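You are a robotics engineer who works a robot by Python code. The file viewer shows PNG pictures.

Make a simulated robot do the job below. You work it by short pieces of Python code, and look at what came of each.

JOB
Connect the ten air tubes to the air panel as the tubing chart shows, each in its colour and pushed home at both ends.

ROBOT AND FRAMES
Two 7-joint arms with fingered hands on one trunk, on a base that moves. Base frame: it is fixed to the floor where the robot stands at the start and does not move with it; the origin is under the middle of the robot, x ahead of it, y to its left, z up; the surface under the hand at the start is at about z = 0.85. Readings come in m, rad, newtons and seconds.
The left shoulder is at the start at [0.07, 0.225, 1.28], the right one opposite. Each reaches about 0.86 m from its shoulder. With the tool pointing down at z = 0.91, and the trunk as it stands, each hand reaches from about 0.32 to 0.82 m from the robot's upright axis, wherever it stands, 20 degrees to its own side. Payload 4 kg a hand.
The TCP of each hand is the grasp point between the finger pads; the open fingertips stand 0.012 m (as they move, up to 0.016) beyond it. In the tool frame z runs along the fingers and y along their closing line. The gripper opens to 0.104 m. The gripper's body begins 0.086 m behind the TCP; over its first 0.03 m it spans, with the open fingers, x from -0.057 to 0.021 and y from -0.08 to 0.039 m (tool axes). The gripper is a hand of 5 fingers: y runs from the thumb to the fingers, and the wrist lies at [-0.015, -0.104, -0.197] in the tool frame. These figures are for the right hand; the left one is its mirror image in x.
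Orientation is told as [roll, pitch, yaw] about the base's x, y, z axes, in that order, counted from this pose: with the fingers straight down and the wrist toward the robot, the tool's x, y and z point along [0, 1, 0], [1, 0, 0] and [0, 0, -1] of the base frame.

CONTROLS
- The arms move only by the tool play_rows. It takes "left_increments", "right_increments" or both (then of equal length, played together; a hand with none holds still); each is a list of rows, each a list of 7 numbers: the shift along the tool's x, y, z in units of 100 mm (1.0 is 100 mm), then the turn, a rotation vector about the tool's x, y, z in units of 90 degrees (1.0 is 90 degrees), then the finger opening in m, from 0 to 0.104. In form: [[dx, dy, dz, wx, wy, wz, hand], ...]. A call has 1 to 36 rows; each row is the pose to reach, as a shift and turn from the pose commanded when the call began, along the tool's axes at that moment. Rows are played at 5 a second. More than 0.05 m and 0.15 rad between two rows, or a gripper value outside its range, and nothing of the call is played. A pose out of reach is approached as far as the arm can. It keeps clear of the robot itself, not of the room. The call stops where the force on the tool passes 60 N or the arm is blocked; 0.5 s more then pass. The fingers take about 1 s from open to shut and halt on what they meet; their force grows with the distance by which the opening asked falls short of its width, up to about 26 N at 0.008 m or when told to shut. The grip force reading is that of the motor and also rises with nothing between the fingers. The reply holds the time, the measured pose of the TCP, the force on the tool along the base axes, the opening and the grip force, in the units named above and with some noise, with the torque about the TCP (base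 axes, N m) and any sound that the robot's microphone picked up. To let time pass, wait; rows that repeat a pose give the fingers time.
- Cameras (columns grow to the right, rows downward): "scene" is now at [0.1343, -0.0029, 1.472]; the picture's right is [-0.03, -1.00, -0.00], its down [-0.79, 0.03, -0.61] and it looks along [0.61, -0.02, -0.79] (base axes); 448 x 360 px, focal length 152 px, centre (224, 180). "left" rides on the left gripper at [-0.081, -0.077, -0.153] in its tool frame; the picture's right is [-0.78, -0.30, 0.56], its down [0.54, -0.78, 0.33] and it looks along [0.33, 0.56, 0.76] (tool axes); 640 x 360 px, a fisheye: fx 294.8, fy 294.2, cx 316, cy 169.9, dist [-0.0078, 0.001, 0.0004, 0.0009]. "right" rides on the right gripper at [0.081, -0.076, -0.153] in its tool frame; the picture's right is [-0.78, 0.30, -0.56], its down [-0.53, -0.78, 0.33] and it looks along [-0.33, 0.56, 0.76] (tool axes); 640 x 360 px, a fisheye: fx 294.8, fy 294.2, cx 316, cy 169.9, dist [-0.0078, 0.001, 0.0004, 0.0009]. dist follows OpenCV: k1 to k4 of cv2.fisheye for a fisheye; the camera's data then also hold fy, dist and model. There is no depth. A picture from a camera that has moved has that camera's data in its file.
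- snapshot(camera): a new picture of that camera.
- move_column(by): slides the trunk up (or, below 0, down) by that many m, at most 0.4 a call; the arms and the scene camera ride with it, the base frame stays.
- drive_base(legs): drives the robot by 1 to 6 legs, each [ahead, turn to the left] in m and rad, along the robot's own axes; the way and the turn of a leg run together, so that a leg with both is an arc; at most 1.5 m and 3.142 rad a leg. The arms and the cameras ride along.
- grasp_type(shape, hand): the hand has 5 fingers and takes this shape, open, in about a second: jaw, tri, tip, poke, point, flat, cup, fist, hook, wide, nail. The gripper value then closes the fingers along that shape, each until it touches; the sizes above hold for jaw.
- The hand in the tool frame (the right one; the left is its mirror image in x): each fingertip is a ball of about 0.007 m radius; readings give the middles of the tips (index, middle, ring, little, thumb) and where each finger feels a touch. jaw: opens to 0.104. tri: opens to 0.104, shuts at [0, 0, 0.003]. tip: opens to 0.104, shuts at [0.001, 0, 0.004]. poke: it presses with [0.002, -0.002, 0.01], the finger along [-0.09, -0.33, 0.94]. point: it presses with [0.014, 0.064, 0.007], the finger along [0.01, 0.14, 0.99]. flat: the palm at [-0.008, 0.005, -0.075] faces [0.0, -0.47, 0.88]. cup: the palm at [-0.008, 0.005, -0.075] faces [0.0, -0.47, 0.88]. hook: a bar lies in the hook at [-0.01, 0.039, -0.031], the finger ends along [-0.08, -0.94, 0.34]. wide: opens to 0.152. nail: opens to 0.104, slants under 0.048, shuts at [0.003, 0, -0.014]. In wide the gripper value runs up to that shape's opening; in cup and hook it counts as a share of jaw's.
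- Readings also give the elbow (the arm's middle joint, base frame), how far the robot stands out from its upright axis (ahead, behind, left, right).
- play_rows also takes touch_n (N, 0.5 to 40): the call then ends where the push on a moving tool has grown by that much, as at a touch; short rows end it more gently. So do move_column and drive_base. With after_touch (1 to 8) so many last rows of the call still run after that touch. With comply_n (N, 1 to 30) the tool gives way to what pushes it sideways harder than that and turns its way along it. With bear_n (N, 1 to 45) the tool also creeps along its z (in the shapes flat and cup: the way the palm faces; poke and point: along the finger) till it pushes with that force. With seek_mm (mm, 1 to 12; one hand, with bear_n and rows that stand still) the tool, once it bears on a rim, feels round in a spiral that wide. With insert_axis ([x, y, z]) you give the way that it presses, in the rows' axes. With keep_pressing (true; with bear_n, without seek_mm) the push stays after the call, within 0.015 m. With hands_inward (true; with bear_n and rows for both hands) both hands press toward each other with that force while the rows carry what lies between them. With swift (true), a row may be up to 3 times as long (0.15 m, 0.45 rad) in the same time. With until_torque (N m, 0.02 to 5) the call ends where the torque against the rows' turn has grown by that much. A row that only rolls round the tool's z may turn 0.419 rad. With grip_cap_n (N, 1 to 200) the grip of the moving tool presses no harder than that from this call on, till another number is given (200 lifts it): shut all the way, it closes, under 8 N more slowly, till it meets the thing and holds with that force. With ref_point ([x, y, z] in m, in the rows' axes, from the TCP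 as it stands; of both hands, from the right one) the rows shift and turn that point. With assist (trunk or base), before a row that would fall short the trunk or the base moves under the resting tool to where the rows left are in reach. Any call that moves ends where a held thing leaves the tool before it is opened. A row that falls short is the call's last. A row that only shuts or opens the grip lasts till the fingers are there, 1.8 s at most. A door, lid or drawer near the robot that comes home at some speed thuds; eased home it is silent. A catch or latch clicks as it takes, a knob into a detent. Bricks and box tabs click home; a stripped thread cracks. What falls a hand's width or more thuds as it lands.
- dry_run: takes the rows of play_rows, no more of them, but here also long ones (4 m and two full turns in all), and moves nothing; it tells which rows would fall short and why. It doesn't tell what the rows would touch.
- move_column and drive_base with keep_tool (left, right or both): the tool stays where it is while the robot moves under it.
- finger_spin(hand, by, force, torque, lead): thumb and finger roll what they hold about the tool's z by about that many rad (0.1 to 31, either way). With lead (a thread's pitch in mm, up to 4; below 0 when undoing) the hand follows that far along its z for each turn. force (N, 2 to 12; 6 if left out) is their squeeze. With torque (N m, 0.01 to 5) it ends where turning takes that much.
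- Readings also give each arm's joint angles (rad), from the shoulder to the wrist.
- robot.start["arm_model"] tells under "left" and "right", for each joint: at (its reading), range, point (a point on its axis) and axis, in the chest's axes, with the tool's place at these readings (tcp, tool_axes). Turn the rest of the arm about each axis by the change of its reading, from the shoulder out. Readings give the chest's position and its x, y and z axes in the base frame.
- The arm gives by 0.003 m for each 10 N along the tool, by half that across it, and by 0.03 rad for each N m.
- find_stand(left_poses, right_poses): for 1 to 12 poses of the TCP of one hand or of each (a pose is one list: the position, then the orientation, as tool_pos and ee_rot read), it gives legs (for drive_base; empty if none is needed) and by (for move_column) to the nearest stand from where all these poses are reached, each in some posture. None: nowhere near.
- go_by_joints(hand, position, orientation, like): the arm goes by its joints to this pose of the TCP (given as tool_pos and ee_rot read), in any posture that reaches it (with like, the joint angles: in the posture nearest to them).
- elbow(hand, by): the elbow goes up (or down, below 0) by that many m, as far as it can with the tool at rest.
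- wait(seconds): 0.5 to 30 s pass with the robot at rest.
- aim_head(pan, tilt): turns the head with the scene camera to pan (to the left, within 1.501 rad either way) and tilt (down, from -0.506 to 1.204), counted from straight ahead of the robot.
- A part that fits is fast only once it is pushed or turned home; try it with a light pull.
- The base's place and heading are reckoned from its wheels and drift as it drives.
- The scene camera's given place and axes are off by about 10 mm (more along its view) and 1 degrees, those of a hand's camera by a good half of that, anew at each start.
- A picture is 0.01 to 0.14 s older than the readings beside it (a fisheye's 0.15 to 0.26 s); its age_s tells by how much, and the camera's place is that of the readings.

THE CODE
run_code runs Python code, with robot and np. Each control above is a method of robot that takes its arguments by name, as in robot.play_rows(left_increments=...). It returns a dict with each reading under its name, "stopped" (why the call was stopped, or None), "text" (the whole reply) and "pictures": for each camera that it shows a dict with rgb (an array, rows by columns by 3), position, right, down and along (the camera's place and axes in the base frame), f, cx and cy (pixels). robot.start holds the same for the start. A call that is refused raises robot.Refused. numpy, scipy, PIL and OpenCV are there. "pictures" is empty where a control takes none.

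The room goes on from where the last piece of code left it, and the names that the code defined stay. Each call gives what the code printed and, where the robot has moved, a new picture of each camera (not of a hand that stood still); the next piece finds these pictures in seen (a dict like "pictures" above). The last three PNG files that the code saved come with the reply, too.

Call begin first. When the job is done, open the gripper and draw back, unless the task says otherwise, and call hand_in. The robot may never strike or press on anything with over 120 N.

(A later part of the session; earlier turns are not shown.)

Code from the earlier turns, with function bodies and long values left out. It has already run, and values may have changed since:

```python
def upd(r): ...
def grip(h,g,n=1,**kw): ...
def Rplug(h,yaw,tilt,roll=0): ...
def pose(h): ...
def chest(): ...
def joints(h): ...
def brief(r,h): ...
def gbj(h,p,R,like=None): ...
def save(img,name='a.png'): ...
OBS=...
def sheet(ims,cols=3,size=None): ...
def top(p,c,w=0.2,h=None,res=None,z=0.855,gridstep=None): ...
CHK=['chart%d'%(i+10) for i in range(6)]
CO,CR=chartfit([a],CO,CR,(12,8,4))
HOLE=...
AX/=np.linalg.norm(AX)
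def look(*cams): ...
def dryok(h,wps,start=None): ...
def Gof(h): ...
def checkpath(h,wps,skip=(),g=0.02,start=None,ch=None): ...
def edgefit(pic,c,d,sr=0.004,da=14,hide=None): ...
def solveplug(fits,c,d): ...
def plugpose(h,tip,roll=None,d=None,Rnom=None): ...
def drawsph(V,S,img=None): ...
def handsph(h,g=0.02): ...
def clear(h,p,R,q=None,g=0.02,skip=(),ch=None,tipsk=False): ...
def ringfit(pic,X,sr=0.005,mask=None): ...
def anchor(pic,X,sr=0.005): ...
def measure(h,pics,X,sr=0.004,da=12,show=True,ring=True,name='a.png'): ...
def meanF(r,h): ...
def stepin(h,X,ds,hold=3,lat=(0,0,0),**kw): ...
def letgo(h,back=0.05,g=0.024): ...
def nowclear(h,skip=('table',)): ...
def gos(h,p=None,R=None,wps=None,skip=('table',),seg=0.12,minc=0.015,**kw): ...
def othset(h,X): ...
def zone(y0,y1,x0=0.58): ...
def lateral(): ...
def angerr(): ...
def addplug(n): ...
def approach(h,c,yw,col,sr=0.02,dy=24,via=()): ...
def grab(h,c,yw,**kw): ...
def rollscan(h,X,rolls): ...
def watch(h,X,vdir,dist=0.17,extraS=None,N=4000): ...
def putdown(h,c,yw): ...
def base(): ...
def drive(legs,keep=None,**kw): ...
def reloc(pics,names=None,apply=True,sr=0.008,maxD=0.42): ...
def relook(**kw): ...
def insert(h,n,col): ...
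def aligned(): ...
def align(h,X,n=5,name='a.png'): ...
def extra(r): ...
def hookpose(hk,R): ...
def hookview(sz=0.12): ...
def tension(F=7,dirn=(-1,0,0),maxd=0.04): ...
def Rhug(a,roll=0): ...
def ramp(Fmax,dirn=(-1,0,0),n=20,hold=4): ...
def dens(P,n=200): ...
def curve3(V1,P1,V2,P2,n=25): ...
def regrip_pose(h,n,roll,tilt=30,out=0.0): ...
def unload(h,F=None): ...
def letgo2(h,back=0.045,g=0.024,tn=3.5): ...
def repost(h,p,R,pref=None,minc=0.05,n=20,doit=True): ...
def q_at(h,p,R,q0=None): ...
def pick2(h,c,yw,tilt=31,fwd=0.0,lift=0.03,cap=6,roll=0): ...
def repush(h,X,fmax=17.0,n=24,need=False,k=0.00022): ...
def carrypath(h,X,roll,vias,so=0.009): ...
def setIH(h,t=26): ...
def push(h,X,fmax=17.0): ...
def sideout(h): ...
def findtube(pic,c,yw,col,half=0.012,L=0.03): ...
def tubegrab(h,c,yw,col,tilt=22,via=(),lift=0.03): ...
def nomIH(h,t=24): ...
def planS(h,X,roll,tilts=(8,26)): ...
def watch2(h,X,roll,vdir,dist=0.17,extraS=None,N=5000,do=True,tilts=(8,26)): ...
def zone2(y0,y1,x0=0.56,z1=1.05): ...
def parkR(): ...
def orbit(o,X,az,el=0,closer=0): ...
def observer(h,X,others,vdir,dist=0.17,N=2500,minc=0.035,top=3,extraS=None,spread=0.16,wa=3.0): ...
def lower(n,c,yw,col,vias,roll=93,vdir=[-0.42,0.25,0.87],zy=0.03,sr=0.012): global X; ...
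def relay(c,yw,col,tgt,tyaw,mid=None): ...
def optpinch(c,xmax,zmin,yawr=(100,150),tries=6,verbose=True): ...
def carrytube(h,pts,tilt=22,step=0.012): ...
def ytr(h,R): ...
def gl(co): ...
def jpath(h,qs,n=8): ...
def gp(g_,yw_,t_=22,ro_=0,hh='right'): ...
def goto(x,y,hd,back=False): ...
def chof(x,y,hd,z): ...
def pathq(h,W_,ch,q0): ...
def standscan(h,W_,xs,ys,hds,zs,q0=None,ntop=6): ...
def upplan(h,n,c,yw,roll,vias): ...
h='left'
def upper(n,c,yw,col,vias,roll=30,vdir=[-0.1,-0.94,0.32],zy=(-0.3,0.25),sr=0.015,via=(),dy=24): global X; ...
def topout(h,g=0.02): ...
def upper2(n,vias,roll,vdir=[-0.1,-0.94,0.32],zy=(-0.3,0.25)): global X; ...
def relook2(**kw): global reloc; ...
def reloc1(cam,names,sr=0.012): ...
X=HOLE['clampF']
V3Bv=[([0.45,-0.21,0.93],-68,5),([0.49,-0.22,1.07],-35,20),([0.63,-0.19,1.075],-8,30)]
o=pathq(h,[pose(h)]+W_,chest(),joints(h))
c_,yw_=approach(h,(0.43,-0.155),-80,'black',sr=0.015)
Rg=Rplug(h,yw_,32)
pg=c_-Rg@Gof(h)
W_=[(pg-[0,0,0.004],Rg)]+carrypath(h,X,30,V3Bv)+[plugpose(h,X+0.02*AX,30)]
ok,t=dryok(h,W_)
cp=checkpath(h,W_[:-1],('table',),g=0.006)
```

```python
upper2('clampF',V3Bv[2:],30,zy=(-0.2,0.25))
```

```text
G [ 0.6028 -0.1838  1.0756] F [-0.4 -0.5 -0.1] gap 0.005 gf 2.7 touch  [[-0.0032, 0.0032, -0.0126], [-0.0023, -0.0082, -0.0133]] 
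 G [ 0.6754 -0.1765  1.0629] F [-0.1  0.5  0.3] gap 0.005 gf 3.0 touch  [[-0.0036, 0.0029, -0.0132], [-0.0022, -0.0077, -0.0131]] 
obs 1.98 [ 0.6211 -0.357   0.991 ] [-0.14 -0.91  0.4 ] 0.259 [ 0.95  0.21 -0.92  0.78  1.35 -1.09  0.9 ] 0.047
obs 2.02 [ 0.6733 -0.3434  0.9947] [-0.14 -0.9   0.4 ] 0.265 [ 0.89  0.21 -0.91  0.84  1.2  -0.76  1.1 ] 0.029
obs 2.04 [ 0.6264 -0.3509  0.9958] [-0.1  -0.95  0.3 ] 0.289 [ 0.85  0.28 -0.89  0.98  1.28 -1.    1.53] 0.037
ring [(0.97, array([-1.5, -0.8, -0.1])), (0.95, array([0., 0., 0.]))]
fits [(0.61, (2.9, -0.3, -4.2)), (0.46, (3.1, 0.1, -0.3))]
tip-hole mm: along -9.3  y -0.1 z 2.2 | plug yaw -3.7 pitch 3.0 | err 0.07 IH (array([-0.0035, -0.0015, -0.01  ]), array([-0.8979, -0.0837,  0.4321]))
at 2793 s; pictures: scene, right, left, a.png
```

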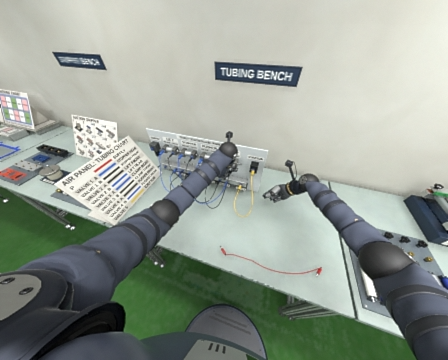

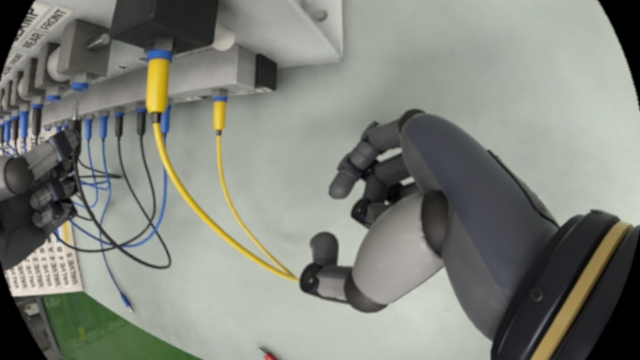

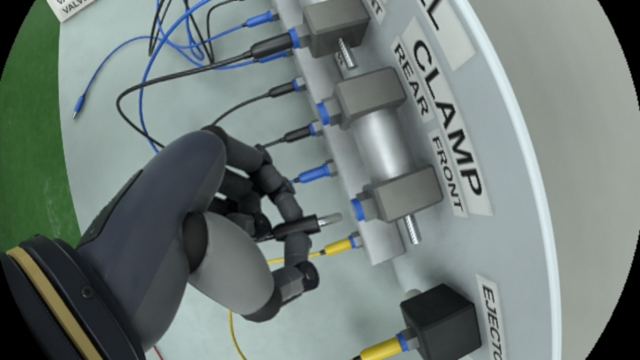

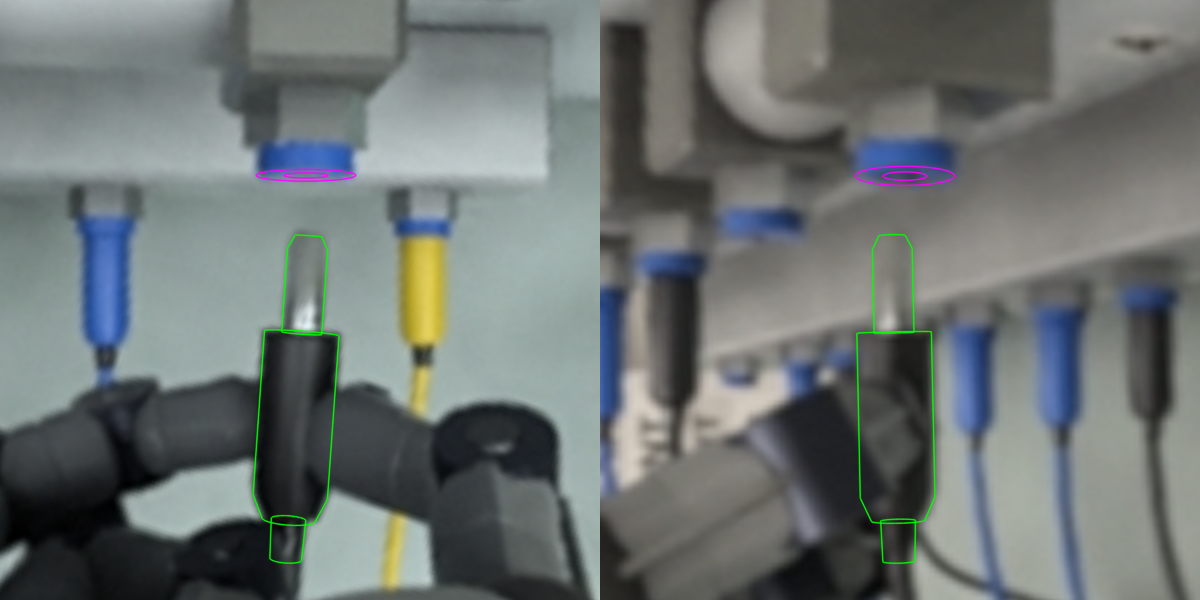

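```python
print(insert(h,'clampF','black') and topout(h))
```

```text
ring [(0.97, array([-1.3,  0.1, -0.1])), (0.94, array([-0.3,  0.2,  0.2]))]
fits [(0.62, (1.3, 0.1, 1.5)), (0.51, (2.5, 1.6, 0.0))]
tip-hole mm: along -6.0  y 0.1 z 0.5 | plug yaw 1.4 pitch -0.5 | err 0.16 IH (array([-0.0059, -0.0025, -0.0104]), array([-0.9017, -0.0539,  0.4291]))
0.5:-0.1 1.9:-0.1 5.6:0.7 4.7:1.8 7.1:3.1 in  [[-0.0035, 0.0033, -0.0111], [-0.0011, -0.008, -0.013]]
-0.3:3.0(1.6) 1.8:2.5(0.9) 1.1:3.3(0.5) 4.0:4.9(0.7) 4.6:6.5(0.5) 5.2:8.8(0.7) 5.6:9.1(0.8) 5.7:10.8(1.1) 8.6:8.9(0.5)[heard: snap] 9.2:9.0(1.1) 9.4:11.3(1.0) 9.6:14.4(0.4) 9.7:16.6(0.6) 13.7:16.8(0.5) 13.3:18.9(0.8) F [-18.9  -0.2   0.7] gf 26.5 None  [[-0.0028, 0.0047, -0.0103], [-0.0019, -0.0067, -0.0107]]
HOME clampF
[-1.7269 -0.0128  0.99  ]
letgo G [ 0.6764 -0.1568  1.1015] F [ 0.9 -1.3 -1. ] gap 0.0209 gf 0.1 touch None 
True
at 2824 s; pictures: scene, left, a.png, b.png
```

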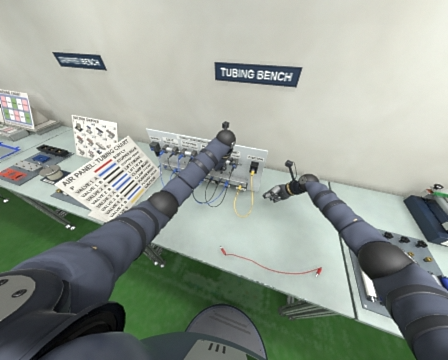

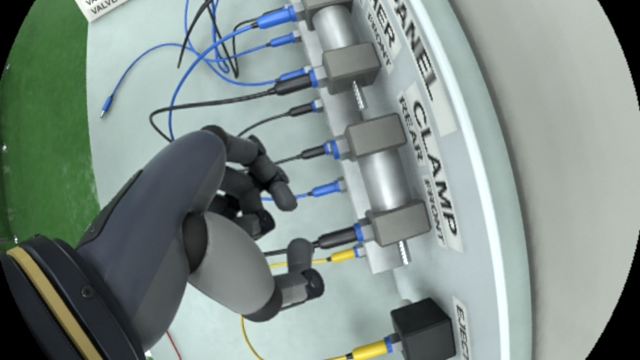

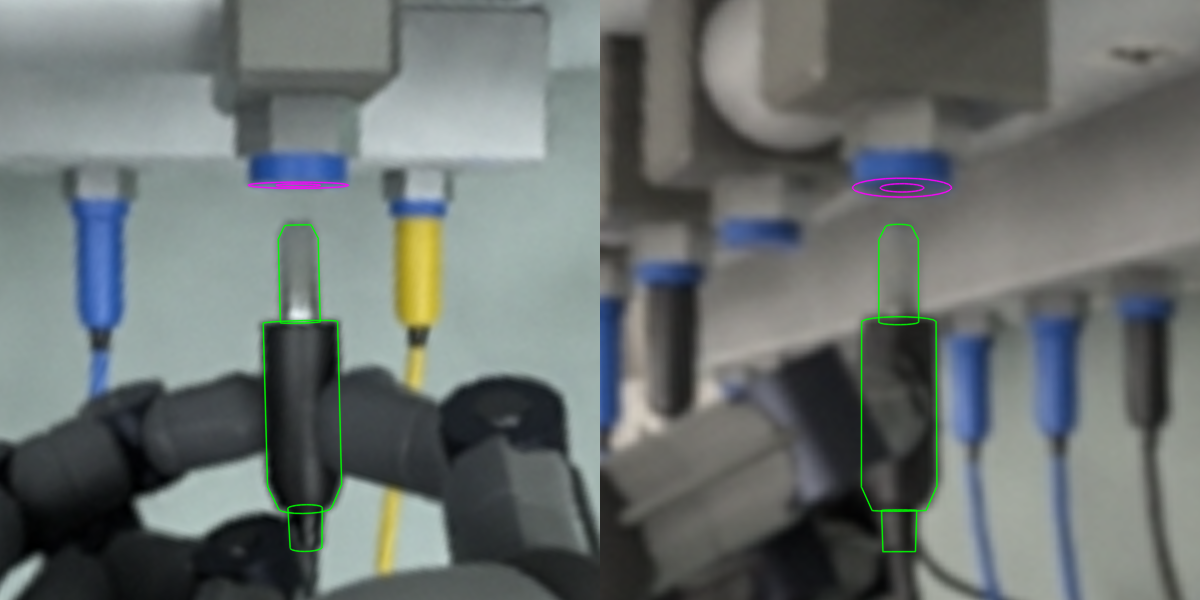

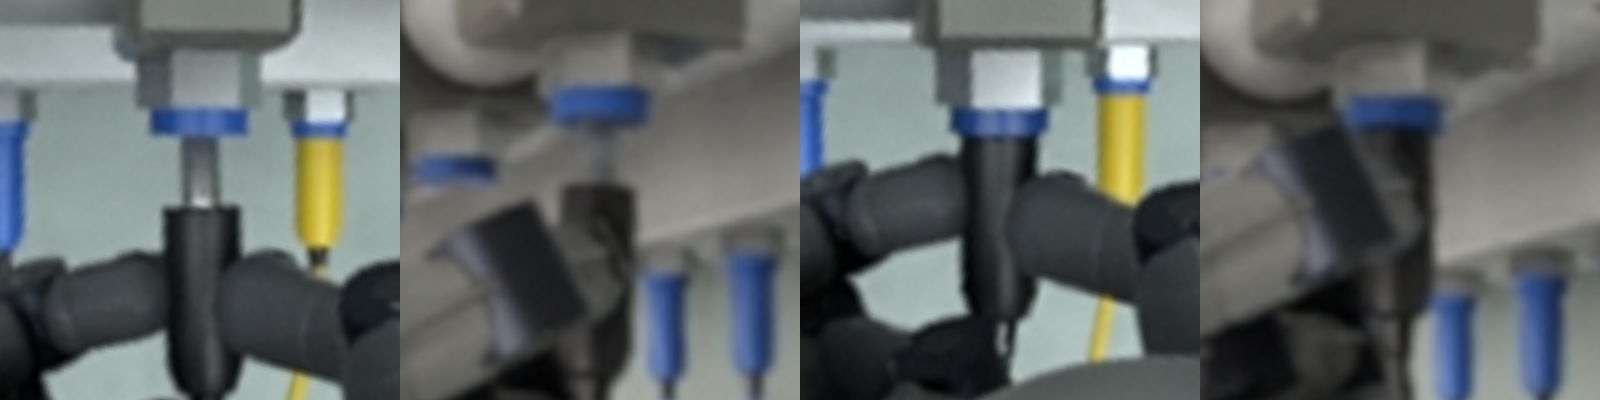

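```python
pr,Rr_=pose('right'); r=gos('right',wps=[(pr+[-0.02,-0.08,0.05],Rr_),gp([0.56,-0.66,1.14],85,22,10)],seg=0.3); brief(r,'right')
OBS['v3l']=([0.52,-0.19,0.875],[0.68,-0.04,0.97]); OBS['v3u']=([0.58,-0.185,0.97],[0.68,-0.14,1.05])
pl,Rl=pose('left'); r=gos('left',wps=[(pl+[-0.05,0.0,0.04],Rplug('left',-15,30,30)),(np.array([0.47,-0.02,1.14]),Rplug('left',-80,30,15))],seg=0.3,touch_n=4); brief(r,'left')
pics=look('left','right'); save(top(pics[0],[0.52,0.0],0.8,0.55,0.0008,gridstep=0.05),'c.png')
X=HOLE['clampR']
V3Av=[([0.39,0.07,0.96],-130,0),([0.41,-0.04,1.0],-95,5),([0.43,-0.14,1.02],-60,10),([0.52,-0.135,1.09],-25,5),([0.63,-0.12,1.08],-8,-3)]
W_=upplan(h,'clampR',(0.36,0.11),-135,-4,V3Av)
print(checkpath(h,[(np.array([0.40,0.12,1.0]),Rplug('left',-130,30,0))]+W_[:-1],('table',),g=0.006))
res=standscan(h,W_,[-0.08,-0.026],[-0.25,-0.35],[-12,0,12],[1.385,1.44],q0=np.array([0.36,1.06,-1.1,1.08,2.3,-0.86,-1.32]))
```

```text
right t 2828.1 pos [ 0.5568 -0.6588  1.127 ] rpy [22.3 10.3 -4.9] F [0.  0.2 0.4] gap 0.0246 gf 0.0 q [ 0.94  1.11 -0.94  1.66  1.33 -1.06  0.71] stop None 
left t 2840.6 pos [ 0.4688 -0.0201  1.1376] rpy [-29.8  15.    9.7] F [0.  0.  0.3] gap 0.0209 gf 0.0 q [ 0.3   1.05 -0.13  1.88  1.3  -1.32  0.74] stop None 
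((0.003, 'v3u', 14), 0.0, array([ 0.74, -0.04, -0.33,  1.1 , -0.62, -1.57,  1.91]))
0.3 (-0.026, -0.25, -12, 1.44) [-0.02  0.94 -0.33  0.89  2.11 -1.19 -1.32] [ 0.72 -0.08 -0.12  0.92 -0.81 -1.49  2.07]
0.17 (-0.026, -0.35, -12, 1.385) [ 0.13  1.02 -0.29  0.57  2.09 -1.48 -1.46] [ 0.67  0.18 -0.19  1.22 -0.56 -1.61  1.9 ]
0.11 (-0.08, -0.25, -12, 1.385) [ 0.14  1.02 -0.41  0.92  2.11 -1.23 -1.19] [ 0.99  0.01 -0.37  0.64 -0.53 -1.5   2.15]
0.1 (-0.026, -0.25, 0, 1.385) [ 0.33  0.95 -0.63  1.04  2.01 -1.21 -1.11] [ 0.97 -0.2  -0.49  0.66 -0.55 -1.54  2.17]
0.08 (-0.026, -0.35, 0, 1.385) [ 0.61  0.82 -0.57  0.38  1.87 -1.54 -1.46] [ 0.87  0.02 -0.47  0.9  -0.46 -1.53  2.03]
0.07 (-0.026, -0.25, 0, 1.44) [ 0.38  0.79 -0.59  0.76  1.93 -1.26 -1.27] [ 1.   -0.26 -0.38  0.37 -0.68 -1.34  2.29]
at 2841 s; pictures: scene, right, left, c.png
```

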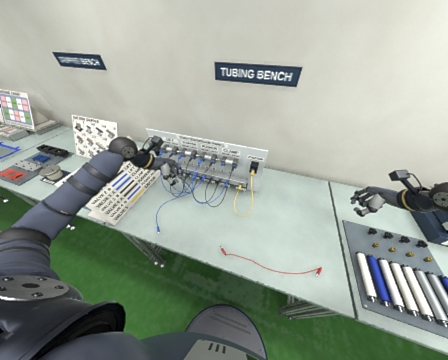

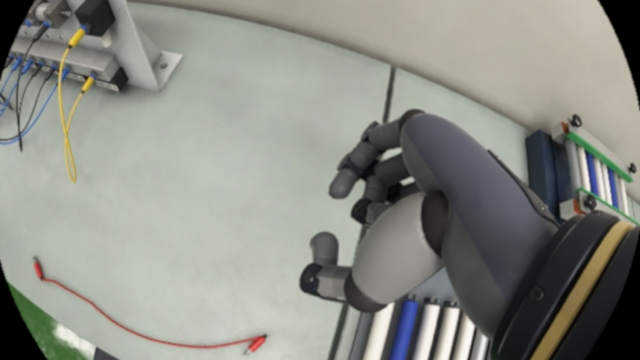

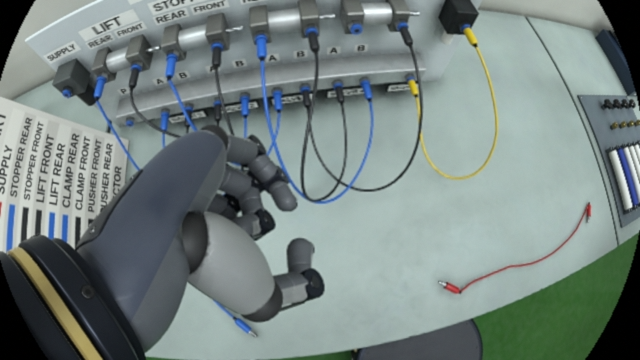

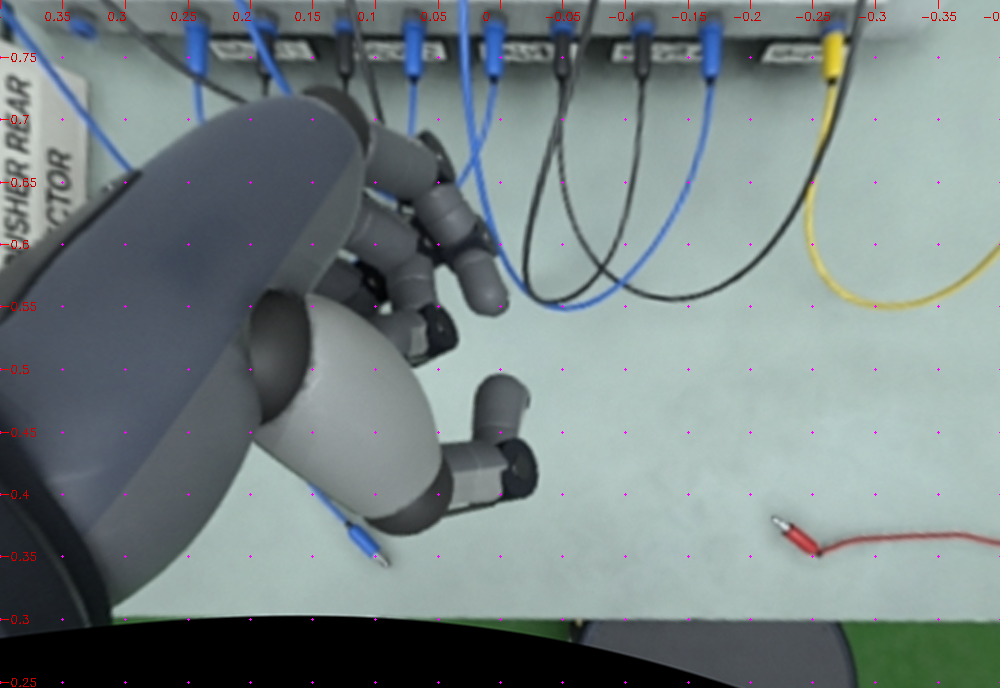

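```python
OBS['v3u']=([0.58,-0.19,0.97],[0.68,-0.172,1.05])
r=upd(robot.move_column(by=0.04)); r=drive([[-0.05,0]]); r=goto(0.0,-0.27,-6); print(nowclear('left'),nowclear('right'))
c_,yw_=approach(h,(0.361,0.107),-138,'blue',sr=0.02,via=[(np.array([0.41,0.12,1.02]),Rplug('left',-130,30,0))])
Rg=Rplug(h,yw_,32); pg=c_-Rg@Gof(h); nomIH(h,26)
W_=[(pg-[0,0,0.004],Rg)]+carrypath(h,X,-4,V3Av)+[plugpose(h,X+0.02*AX,-4)]; ok,t=dryok(h,W_); cp=checkpath(h,W_[:-1],('table',),g=0.006); print(t,cp)
o=pathq(h,[pose(h)]+W_,chest(),joints(h)); print(np.array([np.r_[q_,e_] for q_,e_ in o]).round(2))
```

```text
base [-0.0721 -0.3543  1.0586  1.4231] None 
base [ 0.0018 -0.2694 -6.4519  1.4239] None 
(0.127, 'v4u', 2) (0.298, 'conv', 10)
plug blue [0.3612 0.1124 0.856 ] -135.6 ncc 0.988
left t 2854.7 pos [0.3908 0.1351 0.8915] rpy [-29.6   0.3 -47.6] F [-0.3 -0.2 -0.1] gap 0.0209 gf 0.0 q [ 0.01  0.79 -0.01  0.95  1.68 -1.42 -1.24] stop None 
every row is in reach ((0.013, 'p_pushF', 2), 0.0, array([ 0.6 , -0.15, -0.16,  1.17, -0.85, -1.58,  1.93]))
[[ 0.02  0.78  0.01  0.94  1.66 -1.43 -1.24  0.  ]
 [-0.02  0.69  0.    0.86  1.66 -1.37 -1.32  0.  ]
 [-0.15  0.75  0.07  1.18  1.66 -1.29 -1.08  0.  ]
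 [-0.21  0.82  0.13  1.42  1.65 -1.23 -0.87  0.  ]
 [-0.38  0.79  0.16  1.73  1.45 -0.98 -0.36  0.  ]
 [-0.44  0.73  0.12  2.    1.   -0.89  0.29  0.  ]
 [-0.4   0.52  0.04  2.17  0.51 -1.05  0.77  0.  ]
 [-0.33  0.27 -0.11  2.26  0.07 -1.28  1.09  0.  ]
 [-0.17  0.11 -0.18  2.26 -0.26 -1.5   1.28  0.  ]
 [ 0.01 -0.05 -0.24  2.16 -0.57 -1.68  1.43  0.  ]
 [ 0.17 -0.09 -0.23  1.93 -0.71 -1.67  1.55  0.  ]
 [ 0.33 -0.13 -0.21  1.65 -0.83 -1.65  1.69  0.  ]
 [ 0.52 -0.17 -0.16  1.29 -0.88 -1.61  1.89  0.  ]
 [ 0.6  -0.16 -0.15  1.17 -0.86 -1.58  1.92  0.  ]
 [ 0.7  -0.16 -0.14  0.99 -0.84 -1.53  1.97  0.  ]]
at 2855 s; pictures: scene, right, left, a.png
```

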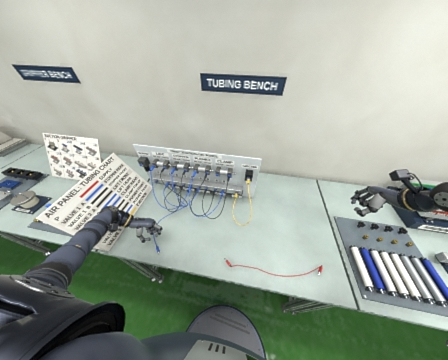

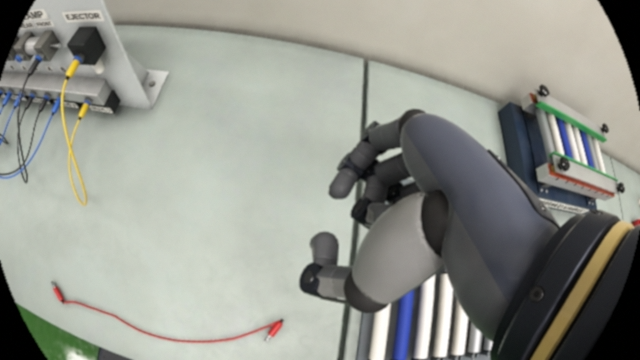

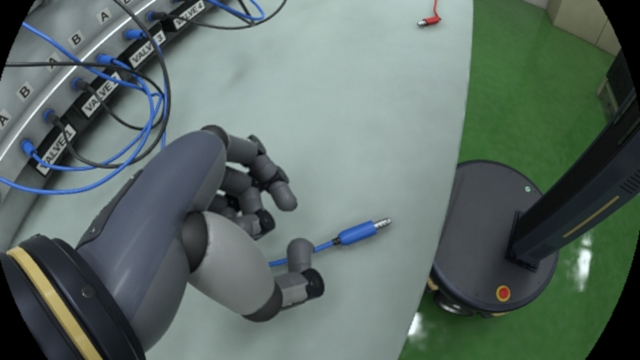

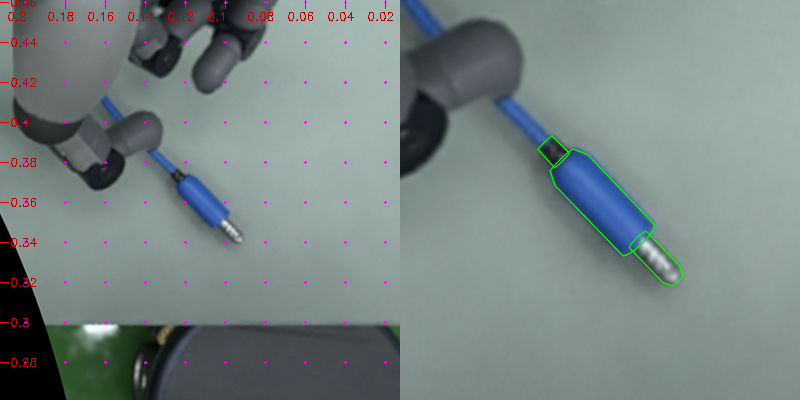

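```python
grip(h,0.024,2)
V3Av=[([0.38,0.04,0.92],-125,0),([0.39,-0.07,0.95],-95,5),([0.43,-0.16,0.98],-60,10),([0.50,-0.14,1.09],-25,5),([0.63,-0.12,1.08],-8,-3)]
if pick2(h,c_,yw_,tilt=32,cap=5):
    setIH(h,26); W_=carrypath(h,X,-4,V3Av)[:4]; cp=checkpath(h,W_,('table',),g=0.006); print(cp)
    if cp[1]<0.005 and cp[2][5]<0: r=gos(h,wps=W_,step=0.02,astep=0.1,seg=0.3); brief(r,h)
    pics=look('left','right'); save(sheet(pics,1),'b.png')
```

```text
down G [0.3617 0.1136 0.8577] F [-0.1 -0.4  1.8] gap 0.0241 gf 0.1 touch  [-, [0.0024, -0.0214, -0.0068]] STOP stopped in row 6 (left hand): the force on the tool changed by as much
shut G [0.3602 0.1127 0.857 ] F [-0.2  0.2  3.1] gap 0.0065 gf 5.1 touch  [[-0.0026, 0.0059, -0.0117], [-0.0021, -0.0084, -0.0131]] 
8mm G [0.361  0.1138 0.8634] F [-0.1  0.9 -0.3] gap 0.0055 gf 2.7 touch  [[-0.003, 0.0041, -0.013], [-0.0028, -0.0068, -0.0145]] 
lift G [0.3598 0.1122 0.8884] F [ 0.4  0.3 -0.2] gap 0.0056 gf 2.7 touch  [[-0.0029, 0.0044, -0.0131], [-0.0027, -0.0066, -0.0133]] 
((0.068, 'v3l', 3), 0.0, array([-0.05, -0.1 , -0.24,  2.22, -0.63, -1.66,  1.4 ]))
left t 2870.8 pos [ 0.4762 -0.1302  1.0807] rpy [-25.9   4.8  65.1] F [ 0.4 -0.8 -0.9] gap 0.0056 gf 3.1 q [ 0.04  0.16 -0.41  2.22 -0.47 -1.82  1.65] stop None
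at 2871 s; pictures: scene, left, b.png
```

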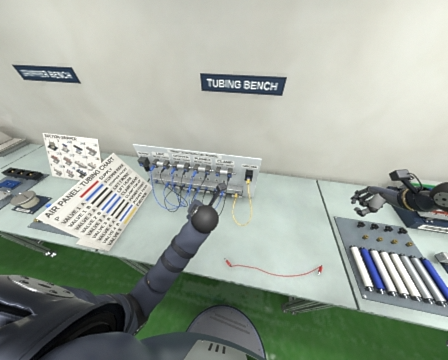

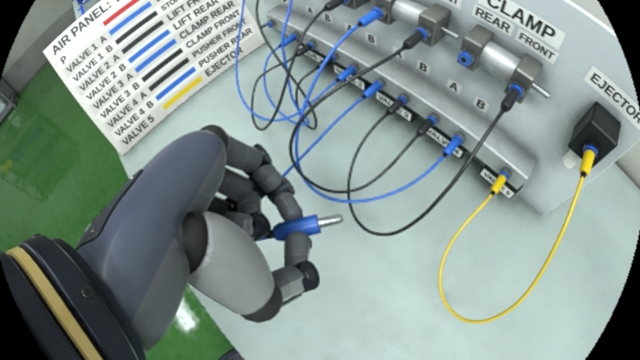

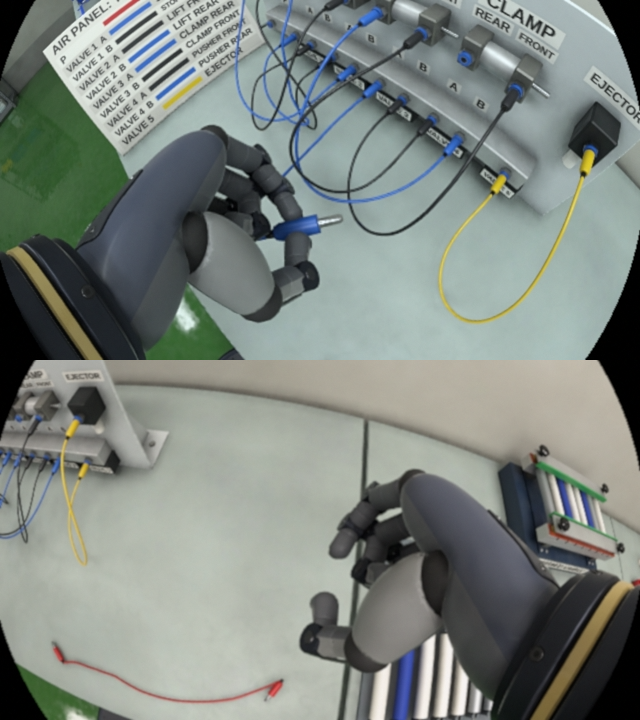

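```python
reloc1('left',['clampR']); reloc1('left',['clampR'],0.005)
W_=carrypath(h,X,-4,V3Av[4:])+[plugpose(h,X+0.02*AX,-4)]; print(dryok(h,W_),checkpath(h,W_[:-1],g=0.006))
if dryok(h,W_)[0]: upper2('clampR',V3Av[4:],-4,vdir=[-0.12,-0.95,0.27],zy=(-0.2,0.25))
```

```text
clampR 0.93 [-2.1  2.3  0. ]
clampR 0.94 [0.3 0.2 0. ]
(True, 'every row is in reach') ((0.014, 'p_pushF', 2), 0.0, array([ 0.6 , -0.12, -0.2 ,  1.17, -0.8 , -1.61,  1.95]))
 G [ 0.6031 -0.1151  1.0821] F [ 0.4  0.5 -1.2] gap 0.0056 gf 3.1 touch  [[-0.0029, 0.0044, -0.0138], [-0.0012, -0.0065, -0.014]] 
 G [ 0.6762 -0.1146  1.0647] F [ 0.1  0.3 -0.6] gap 0.0056 gf 2.5 touch  [[-0.0031, 0.0041, -0.0127], [-0.0017, -0.0069, -0.0127]] 
obs 2.37 [ 0.5447 -0.2418  1.0688] [-0.18 -0.96  0.23] 0.281 [ 0.93  0.13 -1.    0.95  1.63 -1.46  2.36] 0.029
obs 2.54 [ 0.5463 -0.2395  1.0634] [-0.21 -0.95  0.21] 0.287 [ 0.9   0.14 -0.99  1.01  1.59 -1.42  2.49] 0.025
ring [(0.97, array([-0.3, -0.1, -0.1])), (0.94, array([-1. , -0. , -0.9]))]
fits [(0.47, (0.8, -1.9, -4.5)), (0.4, (1.2, -0.7, 0.6))]
tip-hole mm: along -11.2  y -2.3 z 1.7 | plug yaw -4.8 pitch 0.2 | err 0.30 IH (array([-0.0024, -0.0027, -0.0111]), array([-0.8971, -0.0831,  0.434 ]))
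at 2885 s; pictures: scene, right, left, a.png
```

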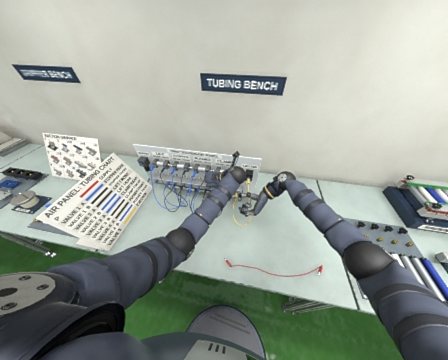

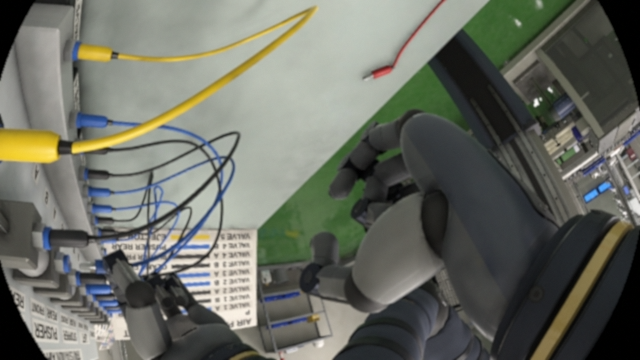

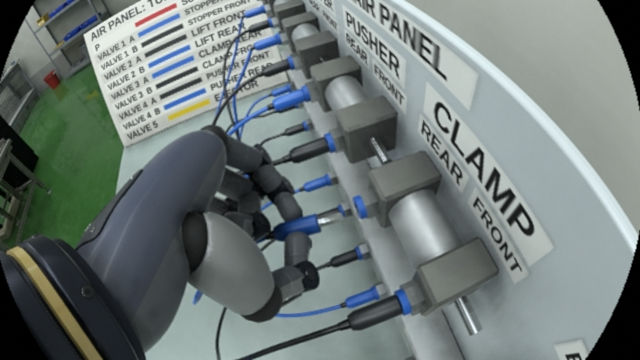

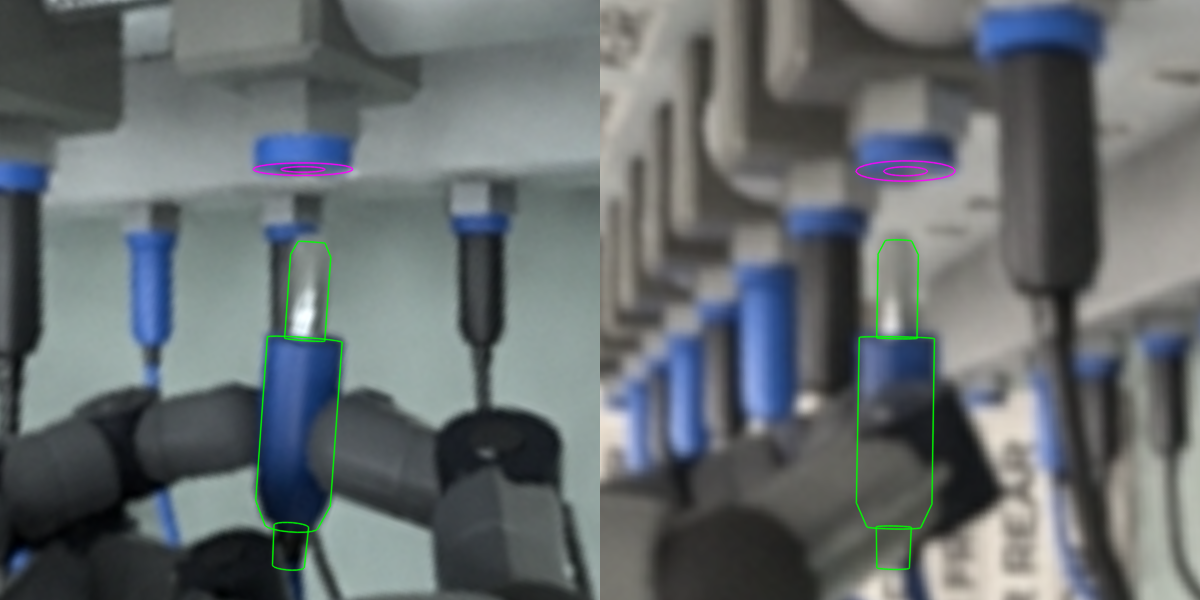

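```python
print(align(h,X)); print(clear(h,pose(h)[0]+0.019*AX,pose(h)[1],g=0.006,tipsk=True))
```

```text
ring [(0.97, array([1.7, 0.6, 0.4])), (0.94, array([-0.9,  0. , -0.8]))]
fits [(0.5, (-0.4, -0.2, 0.3)), (0.42, (0.4, 0.8, 1.5))]
tip-hole mm: along -6.3  y -0.3 z 0.7 | plug yaw -0.2 pitch 1.3 | err 0.30 IH (array([-0.0025, -0.0033, -0.0119]), array([-0.9079, -0.0852,  0.4105]))
True
(0.017, 'p_pushF', 3)
at 2887 s; pictures: scene, left, a.png
```

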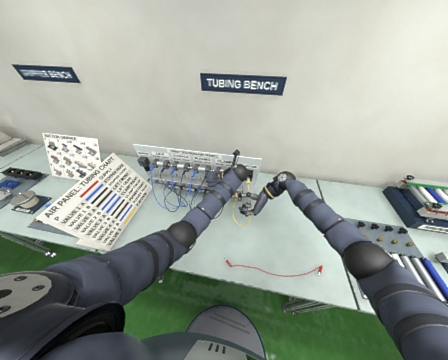

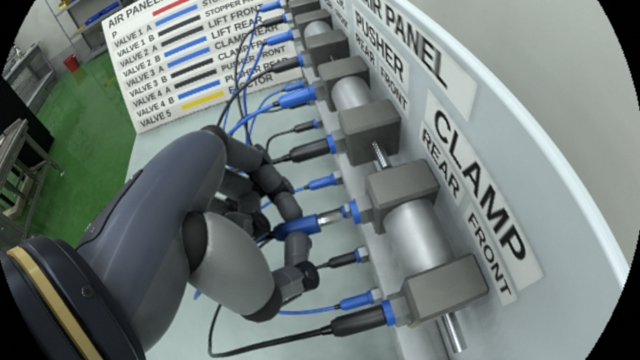

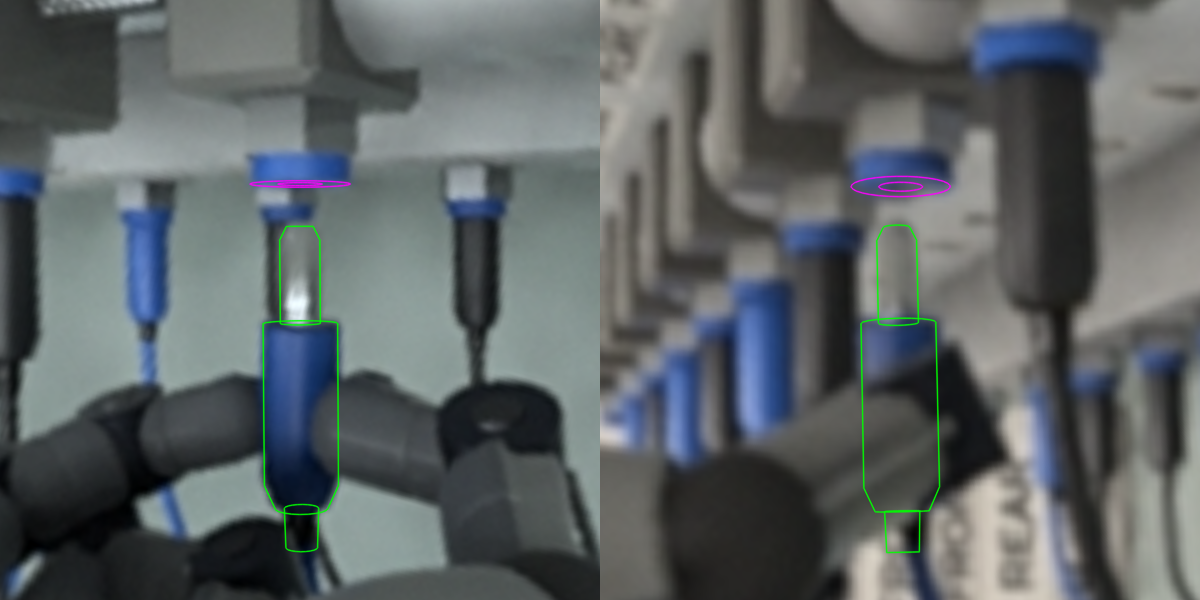

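```python
if insert(h,'clampR','blue'):
    p_,R_=pose(h); W_=[(p_-R_[:,2]*0.05-0.004*AX,R_)]; print(dryok(h,W_),checkpath(h,W_,g=0.018),joints(h).round(2))
    if dryok(h,W_)[0]: print(topout(h,0.018))
    else: print(unload(h))
```

```text
0.1:0.1 1.0:0.3 1.9:0.4 3.2:1.7 5.0:2.7 in  [[-0.0018, 0.0035, -0.0131], [-0.0015, -0.0068, -0.0143]]
1.2:4.1(0.6) 2.6:2.8(0.6) 3.4:3.4(0.9) 4.9:5.9(1.0) 5.3:6.6(0.6) 5.6:8.5(1.1) 5.9:10.3(0.7) 7.1:12.0(0.7) 8.5:10.2(0.7) 11.1:9.3(1.1)[heard: snap] 11.4:10.5(1.6) 11.4:13.3(0.6) 11.5:15.6(0.3) 13.0:17.5(1.3) F [-17.5  -1.   -0.6] gf 26.0 None  [[-0.0044, 0.0039, -0.0098], [-0.0023, -0.0072, -0.0113]]
HOME clampR
(True, 'every row is in reach') ((0.01, 'p_clampR', 1), 0.0, array([ 0.73, -0.02, -0.41,  1.15, -0.6 , -1.82,  2.07])) [ 0.79 -0.02 -0.45  0.9  -0.54 -1.67  2.19]
[-1.0968 -1.1533  1.9   ]
letgo G [ 0.6776 -0.1183  1.1065] F [ 0.2 -0.3 -0.5] gap 0.0184 gf 0.1 touch None 
True
at 2915 s; pictures: scene, left, b.png
```

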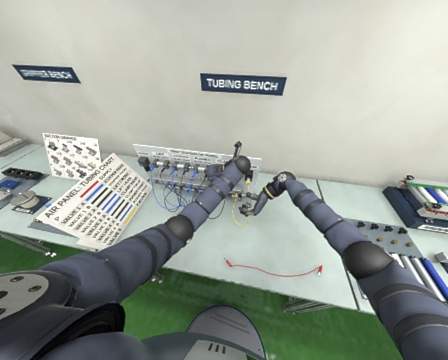

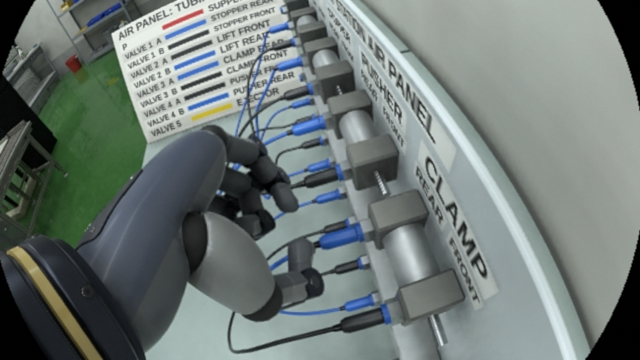

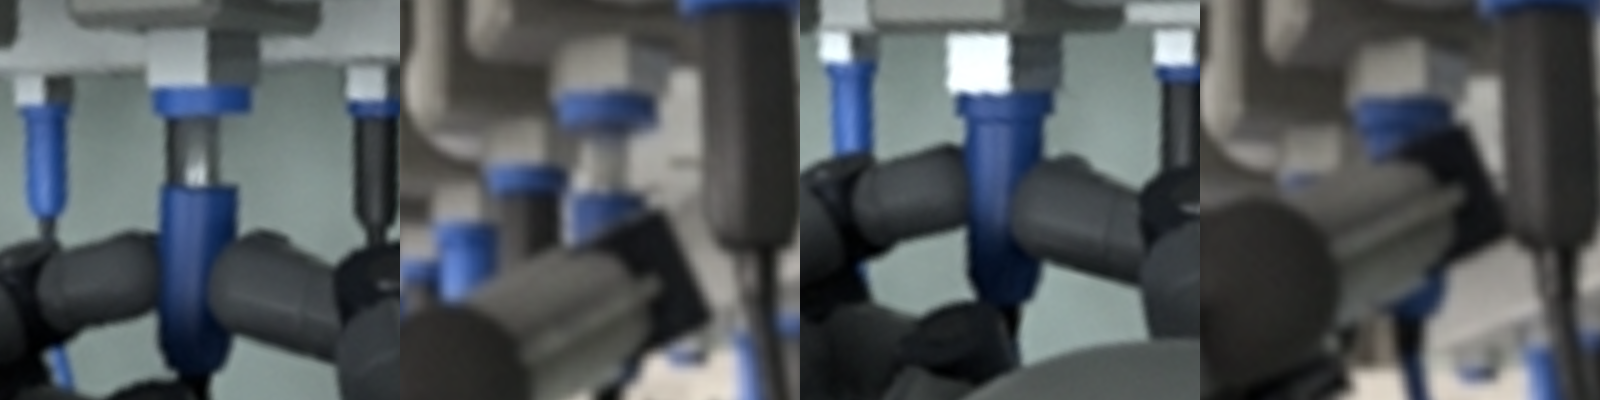

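```python
pr,Rr_=pose('right'); r=gos('right',wps=[(pr+[-0.02,-0.08,0.07],Rr_),gp([0.52,-0.55,1.15],85,22,10)],seg=0.3); brief(r,'right')
pl,Rl=pose('left'); r=gos('left',wps=[(pl+[-0.04,0.0,0.025],Rplug('left',-15,30,12)),(np.array([0.48,0.12,1.18]),Rplug('left',-55,30,25))],seg=0.3,touch_n=4); brief(r,'left')
pics=look('left','right'); save(top(pics[0],[0.52,0.1],0.8,0.55,0.0008,gridstep=0.05),'c.png')
nomIH(h,26)
for n_ in ['P','supply']: print(n_,end=' '); rollscan(h,HOLE[n_],[0,10,20,30,40,50,60,75,90])
```

```text
right t 2921.9 pos [ 0.5173 -0.5461  1.1376] rpy [21.9 10.  -5.1] F [ 0.6 -0.  -1.4] gap 0.0246 gf 0.1 q [ 0.95  1.02 -1.06  1.84  1.17 -1.04  0.9 ] stop None 
left t 2936.8 pos [0.4808 0.1188 1.1805] rpy [-30.1  24.8  34.9] F [-1.1  0.1 -0.3] gap 0.0184 gf 0.1 q [-0.03  0.8   0.56  1.95  1.06 -1.73  0.97] stop None 
P [(0, (0.009, 'cyl', 20)), (10, (0.01, 'p_liftR', 18)), (20, (0.013, 'p_liftR', 18)), (30, (0.011, 'chart11', 4)), (40, (-0.001, 'chart11', 4)), (50, (-0.013, 'chart11', 4)), (60, (-0.015, 'chart11', 4)), (75, (-0.027, 'chart14', 19)), (90, (-0.047, 'chart14', 19))]
supply [(0, (0.022, 'cyl', 3)), (10, (0.022, 'cyl', 15)), (20, (0.023, 'cyl', 15)), (30, (0.023, 'cyl', 15)), (40, (0.023, 'cyl', 15)), (50, (0.02, 'chart14', 4)), (60, (0.013, 'chart14', 17)), (75, (-0.007, 'chart14', 17)), (90, (-0.018, 'chart14', 17))]
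at 2937 s; pictures: scene, right, left, c.png
```

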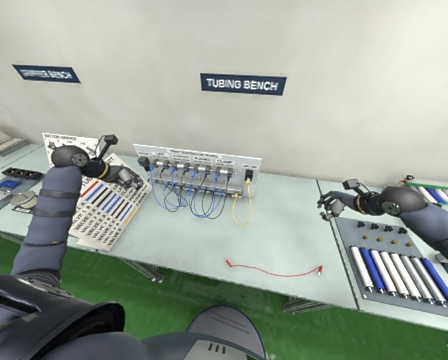

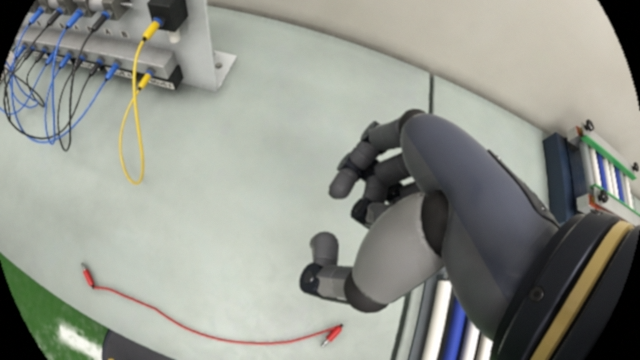

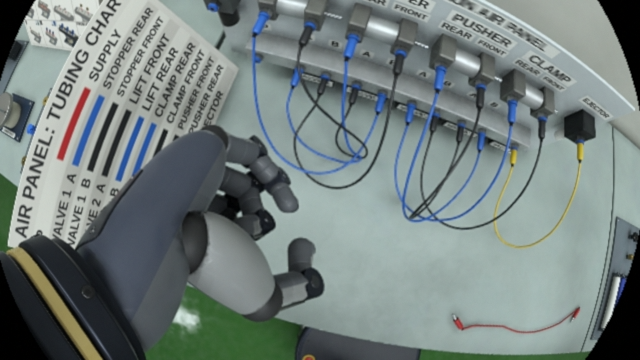

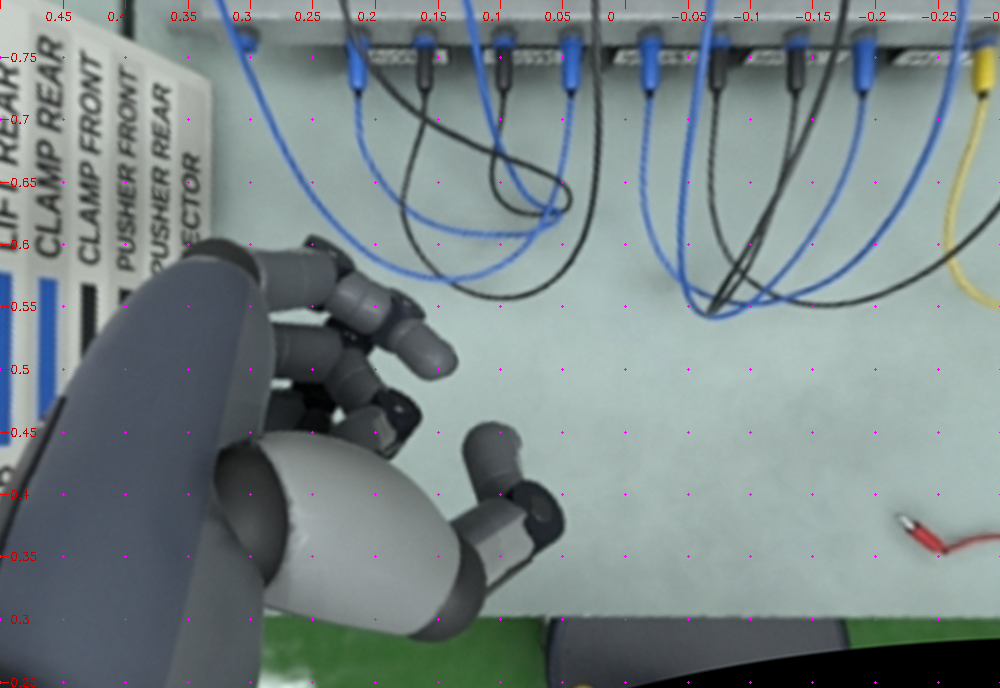

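```python
print({k:OBS[k] for k in ['grp','chart2','chart10','chart11','chart12','supb','cyl']})
print(CO,CR)
strand=np.array([[0.68,0.248,1.06],[0.65,0.238,1.045],[0.625,0.225,1.025],[0.603,0.21,1.0],[0.585,0.19,0.97],[0.572,0.163,0.94]])
strand=np.concatenate([np.linspace(a_,b_,6) for a_,b_ in zip(strand[:-1],strand[1:])])
for ro in [10,20,25,30,35,40]:
  out=[]
  for g_,dx in [(0.006,0.0145),(0.02,0.0145),(0.006,-0.04)]:
    p_,R_=plugpose(h,HOLE['P']+dx*AX,ro); s_=handsph(h,g_); C_=p_+s_[:,:3]@R_.T
    dcard=((0.33+np.tan(np.radians(30))*(C_[:,2]-0.85))-C_[:,1])*np.cos(np.radians(30))-s_[:,3]
    ds=(np.linalg.norm(C_[:,None]-strand[None],axis=2).min(1)-s_[:,3])
    out.append((round(dcard.min(),3),int(dcard.argmin()),round(ds.min(),3),int(ds.argmin()),clear(h,p_,R_,g=g_,skip=tuple(CHK),tipsk=True)))
  print(ro,[tuple(map(str,o)) for o in out])
```

```text
{'grp': ([0.35, 0.54, 0.85], [0.68, 1.2, 0.89]), 'chart2': ([0.72, 0.64, 0.85], [0.98, 1.15, 1.14]), 'chart10': ([0.31, 0.328, 0.85], [0.74, 0.53, 0.895]), 'chart11': ([0.31, 0.35400000000000004, 0.895], [0.74, 0.53, 0.9400000000000001]), 'chart12': ([0.31, 0.38, 0.94], [0.74, 0.53, 0.985]), 'supb': ([0.735, 0.308, 1.005], [0.78, 0.345, 1.05]), 'cyl': ([0.729, -0.305, 1.043], [0.78, 0.352, 1.09])}
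[0.5247 0.4087 0.9849] [[ 0.9999 -0.0066  0.0135]
 [-0.015  -0.4989  0.8665]
 [ 0.001  -0.8666 -0.4989]]
10 [('0.044', '3', '-0.021', '18', "(0.01, 'p_liftR', 18)"), ('0.041', '3', '-0.021', '18', "(0.01, 'p_liftR', 18)"), ('0.044', '3', '0.017', '18', "(0.044, 'p_liftR', 20)")]
20 [('0.038', '3', '-0.003', '18', "(0.013, 'p_liftR', 18)"), ('0.034', '3', '-0.003', '18', "(0.013, 'p_liftR', 18)"), ('0.038', '3', '0.03', '18', "(0.05, 'p_liftR', 20)")]
25 [('0.035', '3', '0.007', '18', "(0.017, 'p_liftR', 18)"), ('0.032', '3', '0.007', '18', "(0.017, 'p_liftR', 18)"), ('0.035', '3', '0.036', '16', "(0.056, 'p_liftR', 20)")]
30 [('0.03', '4', '0.016', '18', "(0.022, 'p_liftR', 18)"), ('0.029', '3', '0.016', '18', "(0.022, 'p_liftR', 18)"), ('0.03', '4', '0.04', '16', "(0.062, 'cyl', 20)")]
35 [('0.025', '4', '0.026', '18', "(0.021, 'cyl', 20)"), ('0.025', '4', '0.026', '18', "(0.021, 'cyl', 20)"), ('0.024', '4', '0.045', '16', "(0.061, 'cyl', 20)")]
40 [('0.02', '4', '0.036', '18', "(0.017, 'cyl', 20)"), ('0.02', '4', '0.036', '18', "(0.017, 'cyl', 20)"), ('0.02', '4', '0.05', '16', "(0.059, 'cyl', 20)")]
at 2937 s; pictures: none, as the robot has not moved
```

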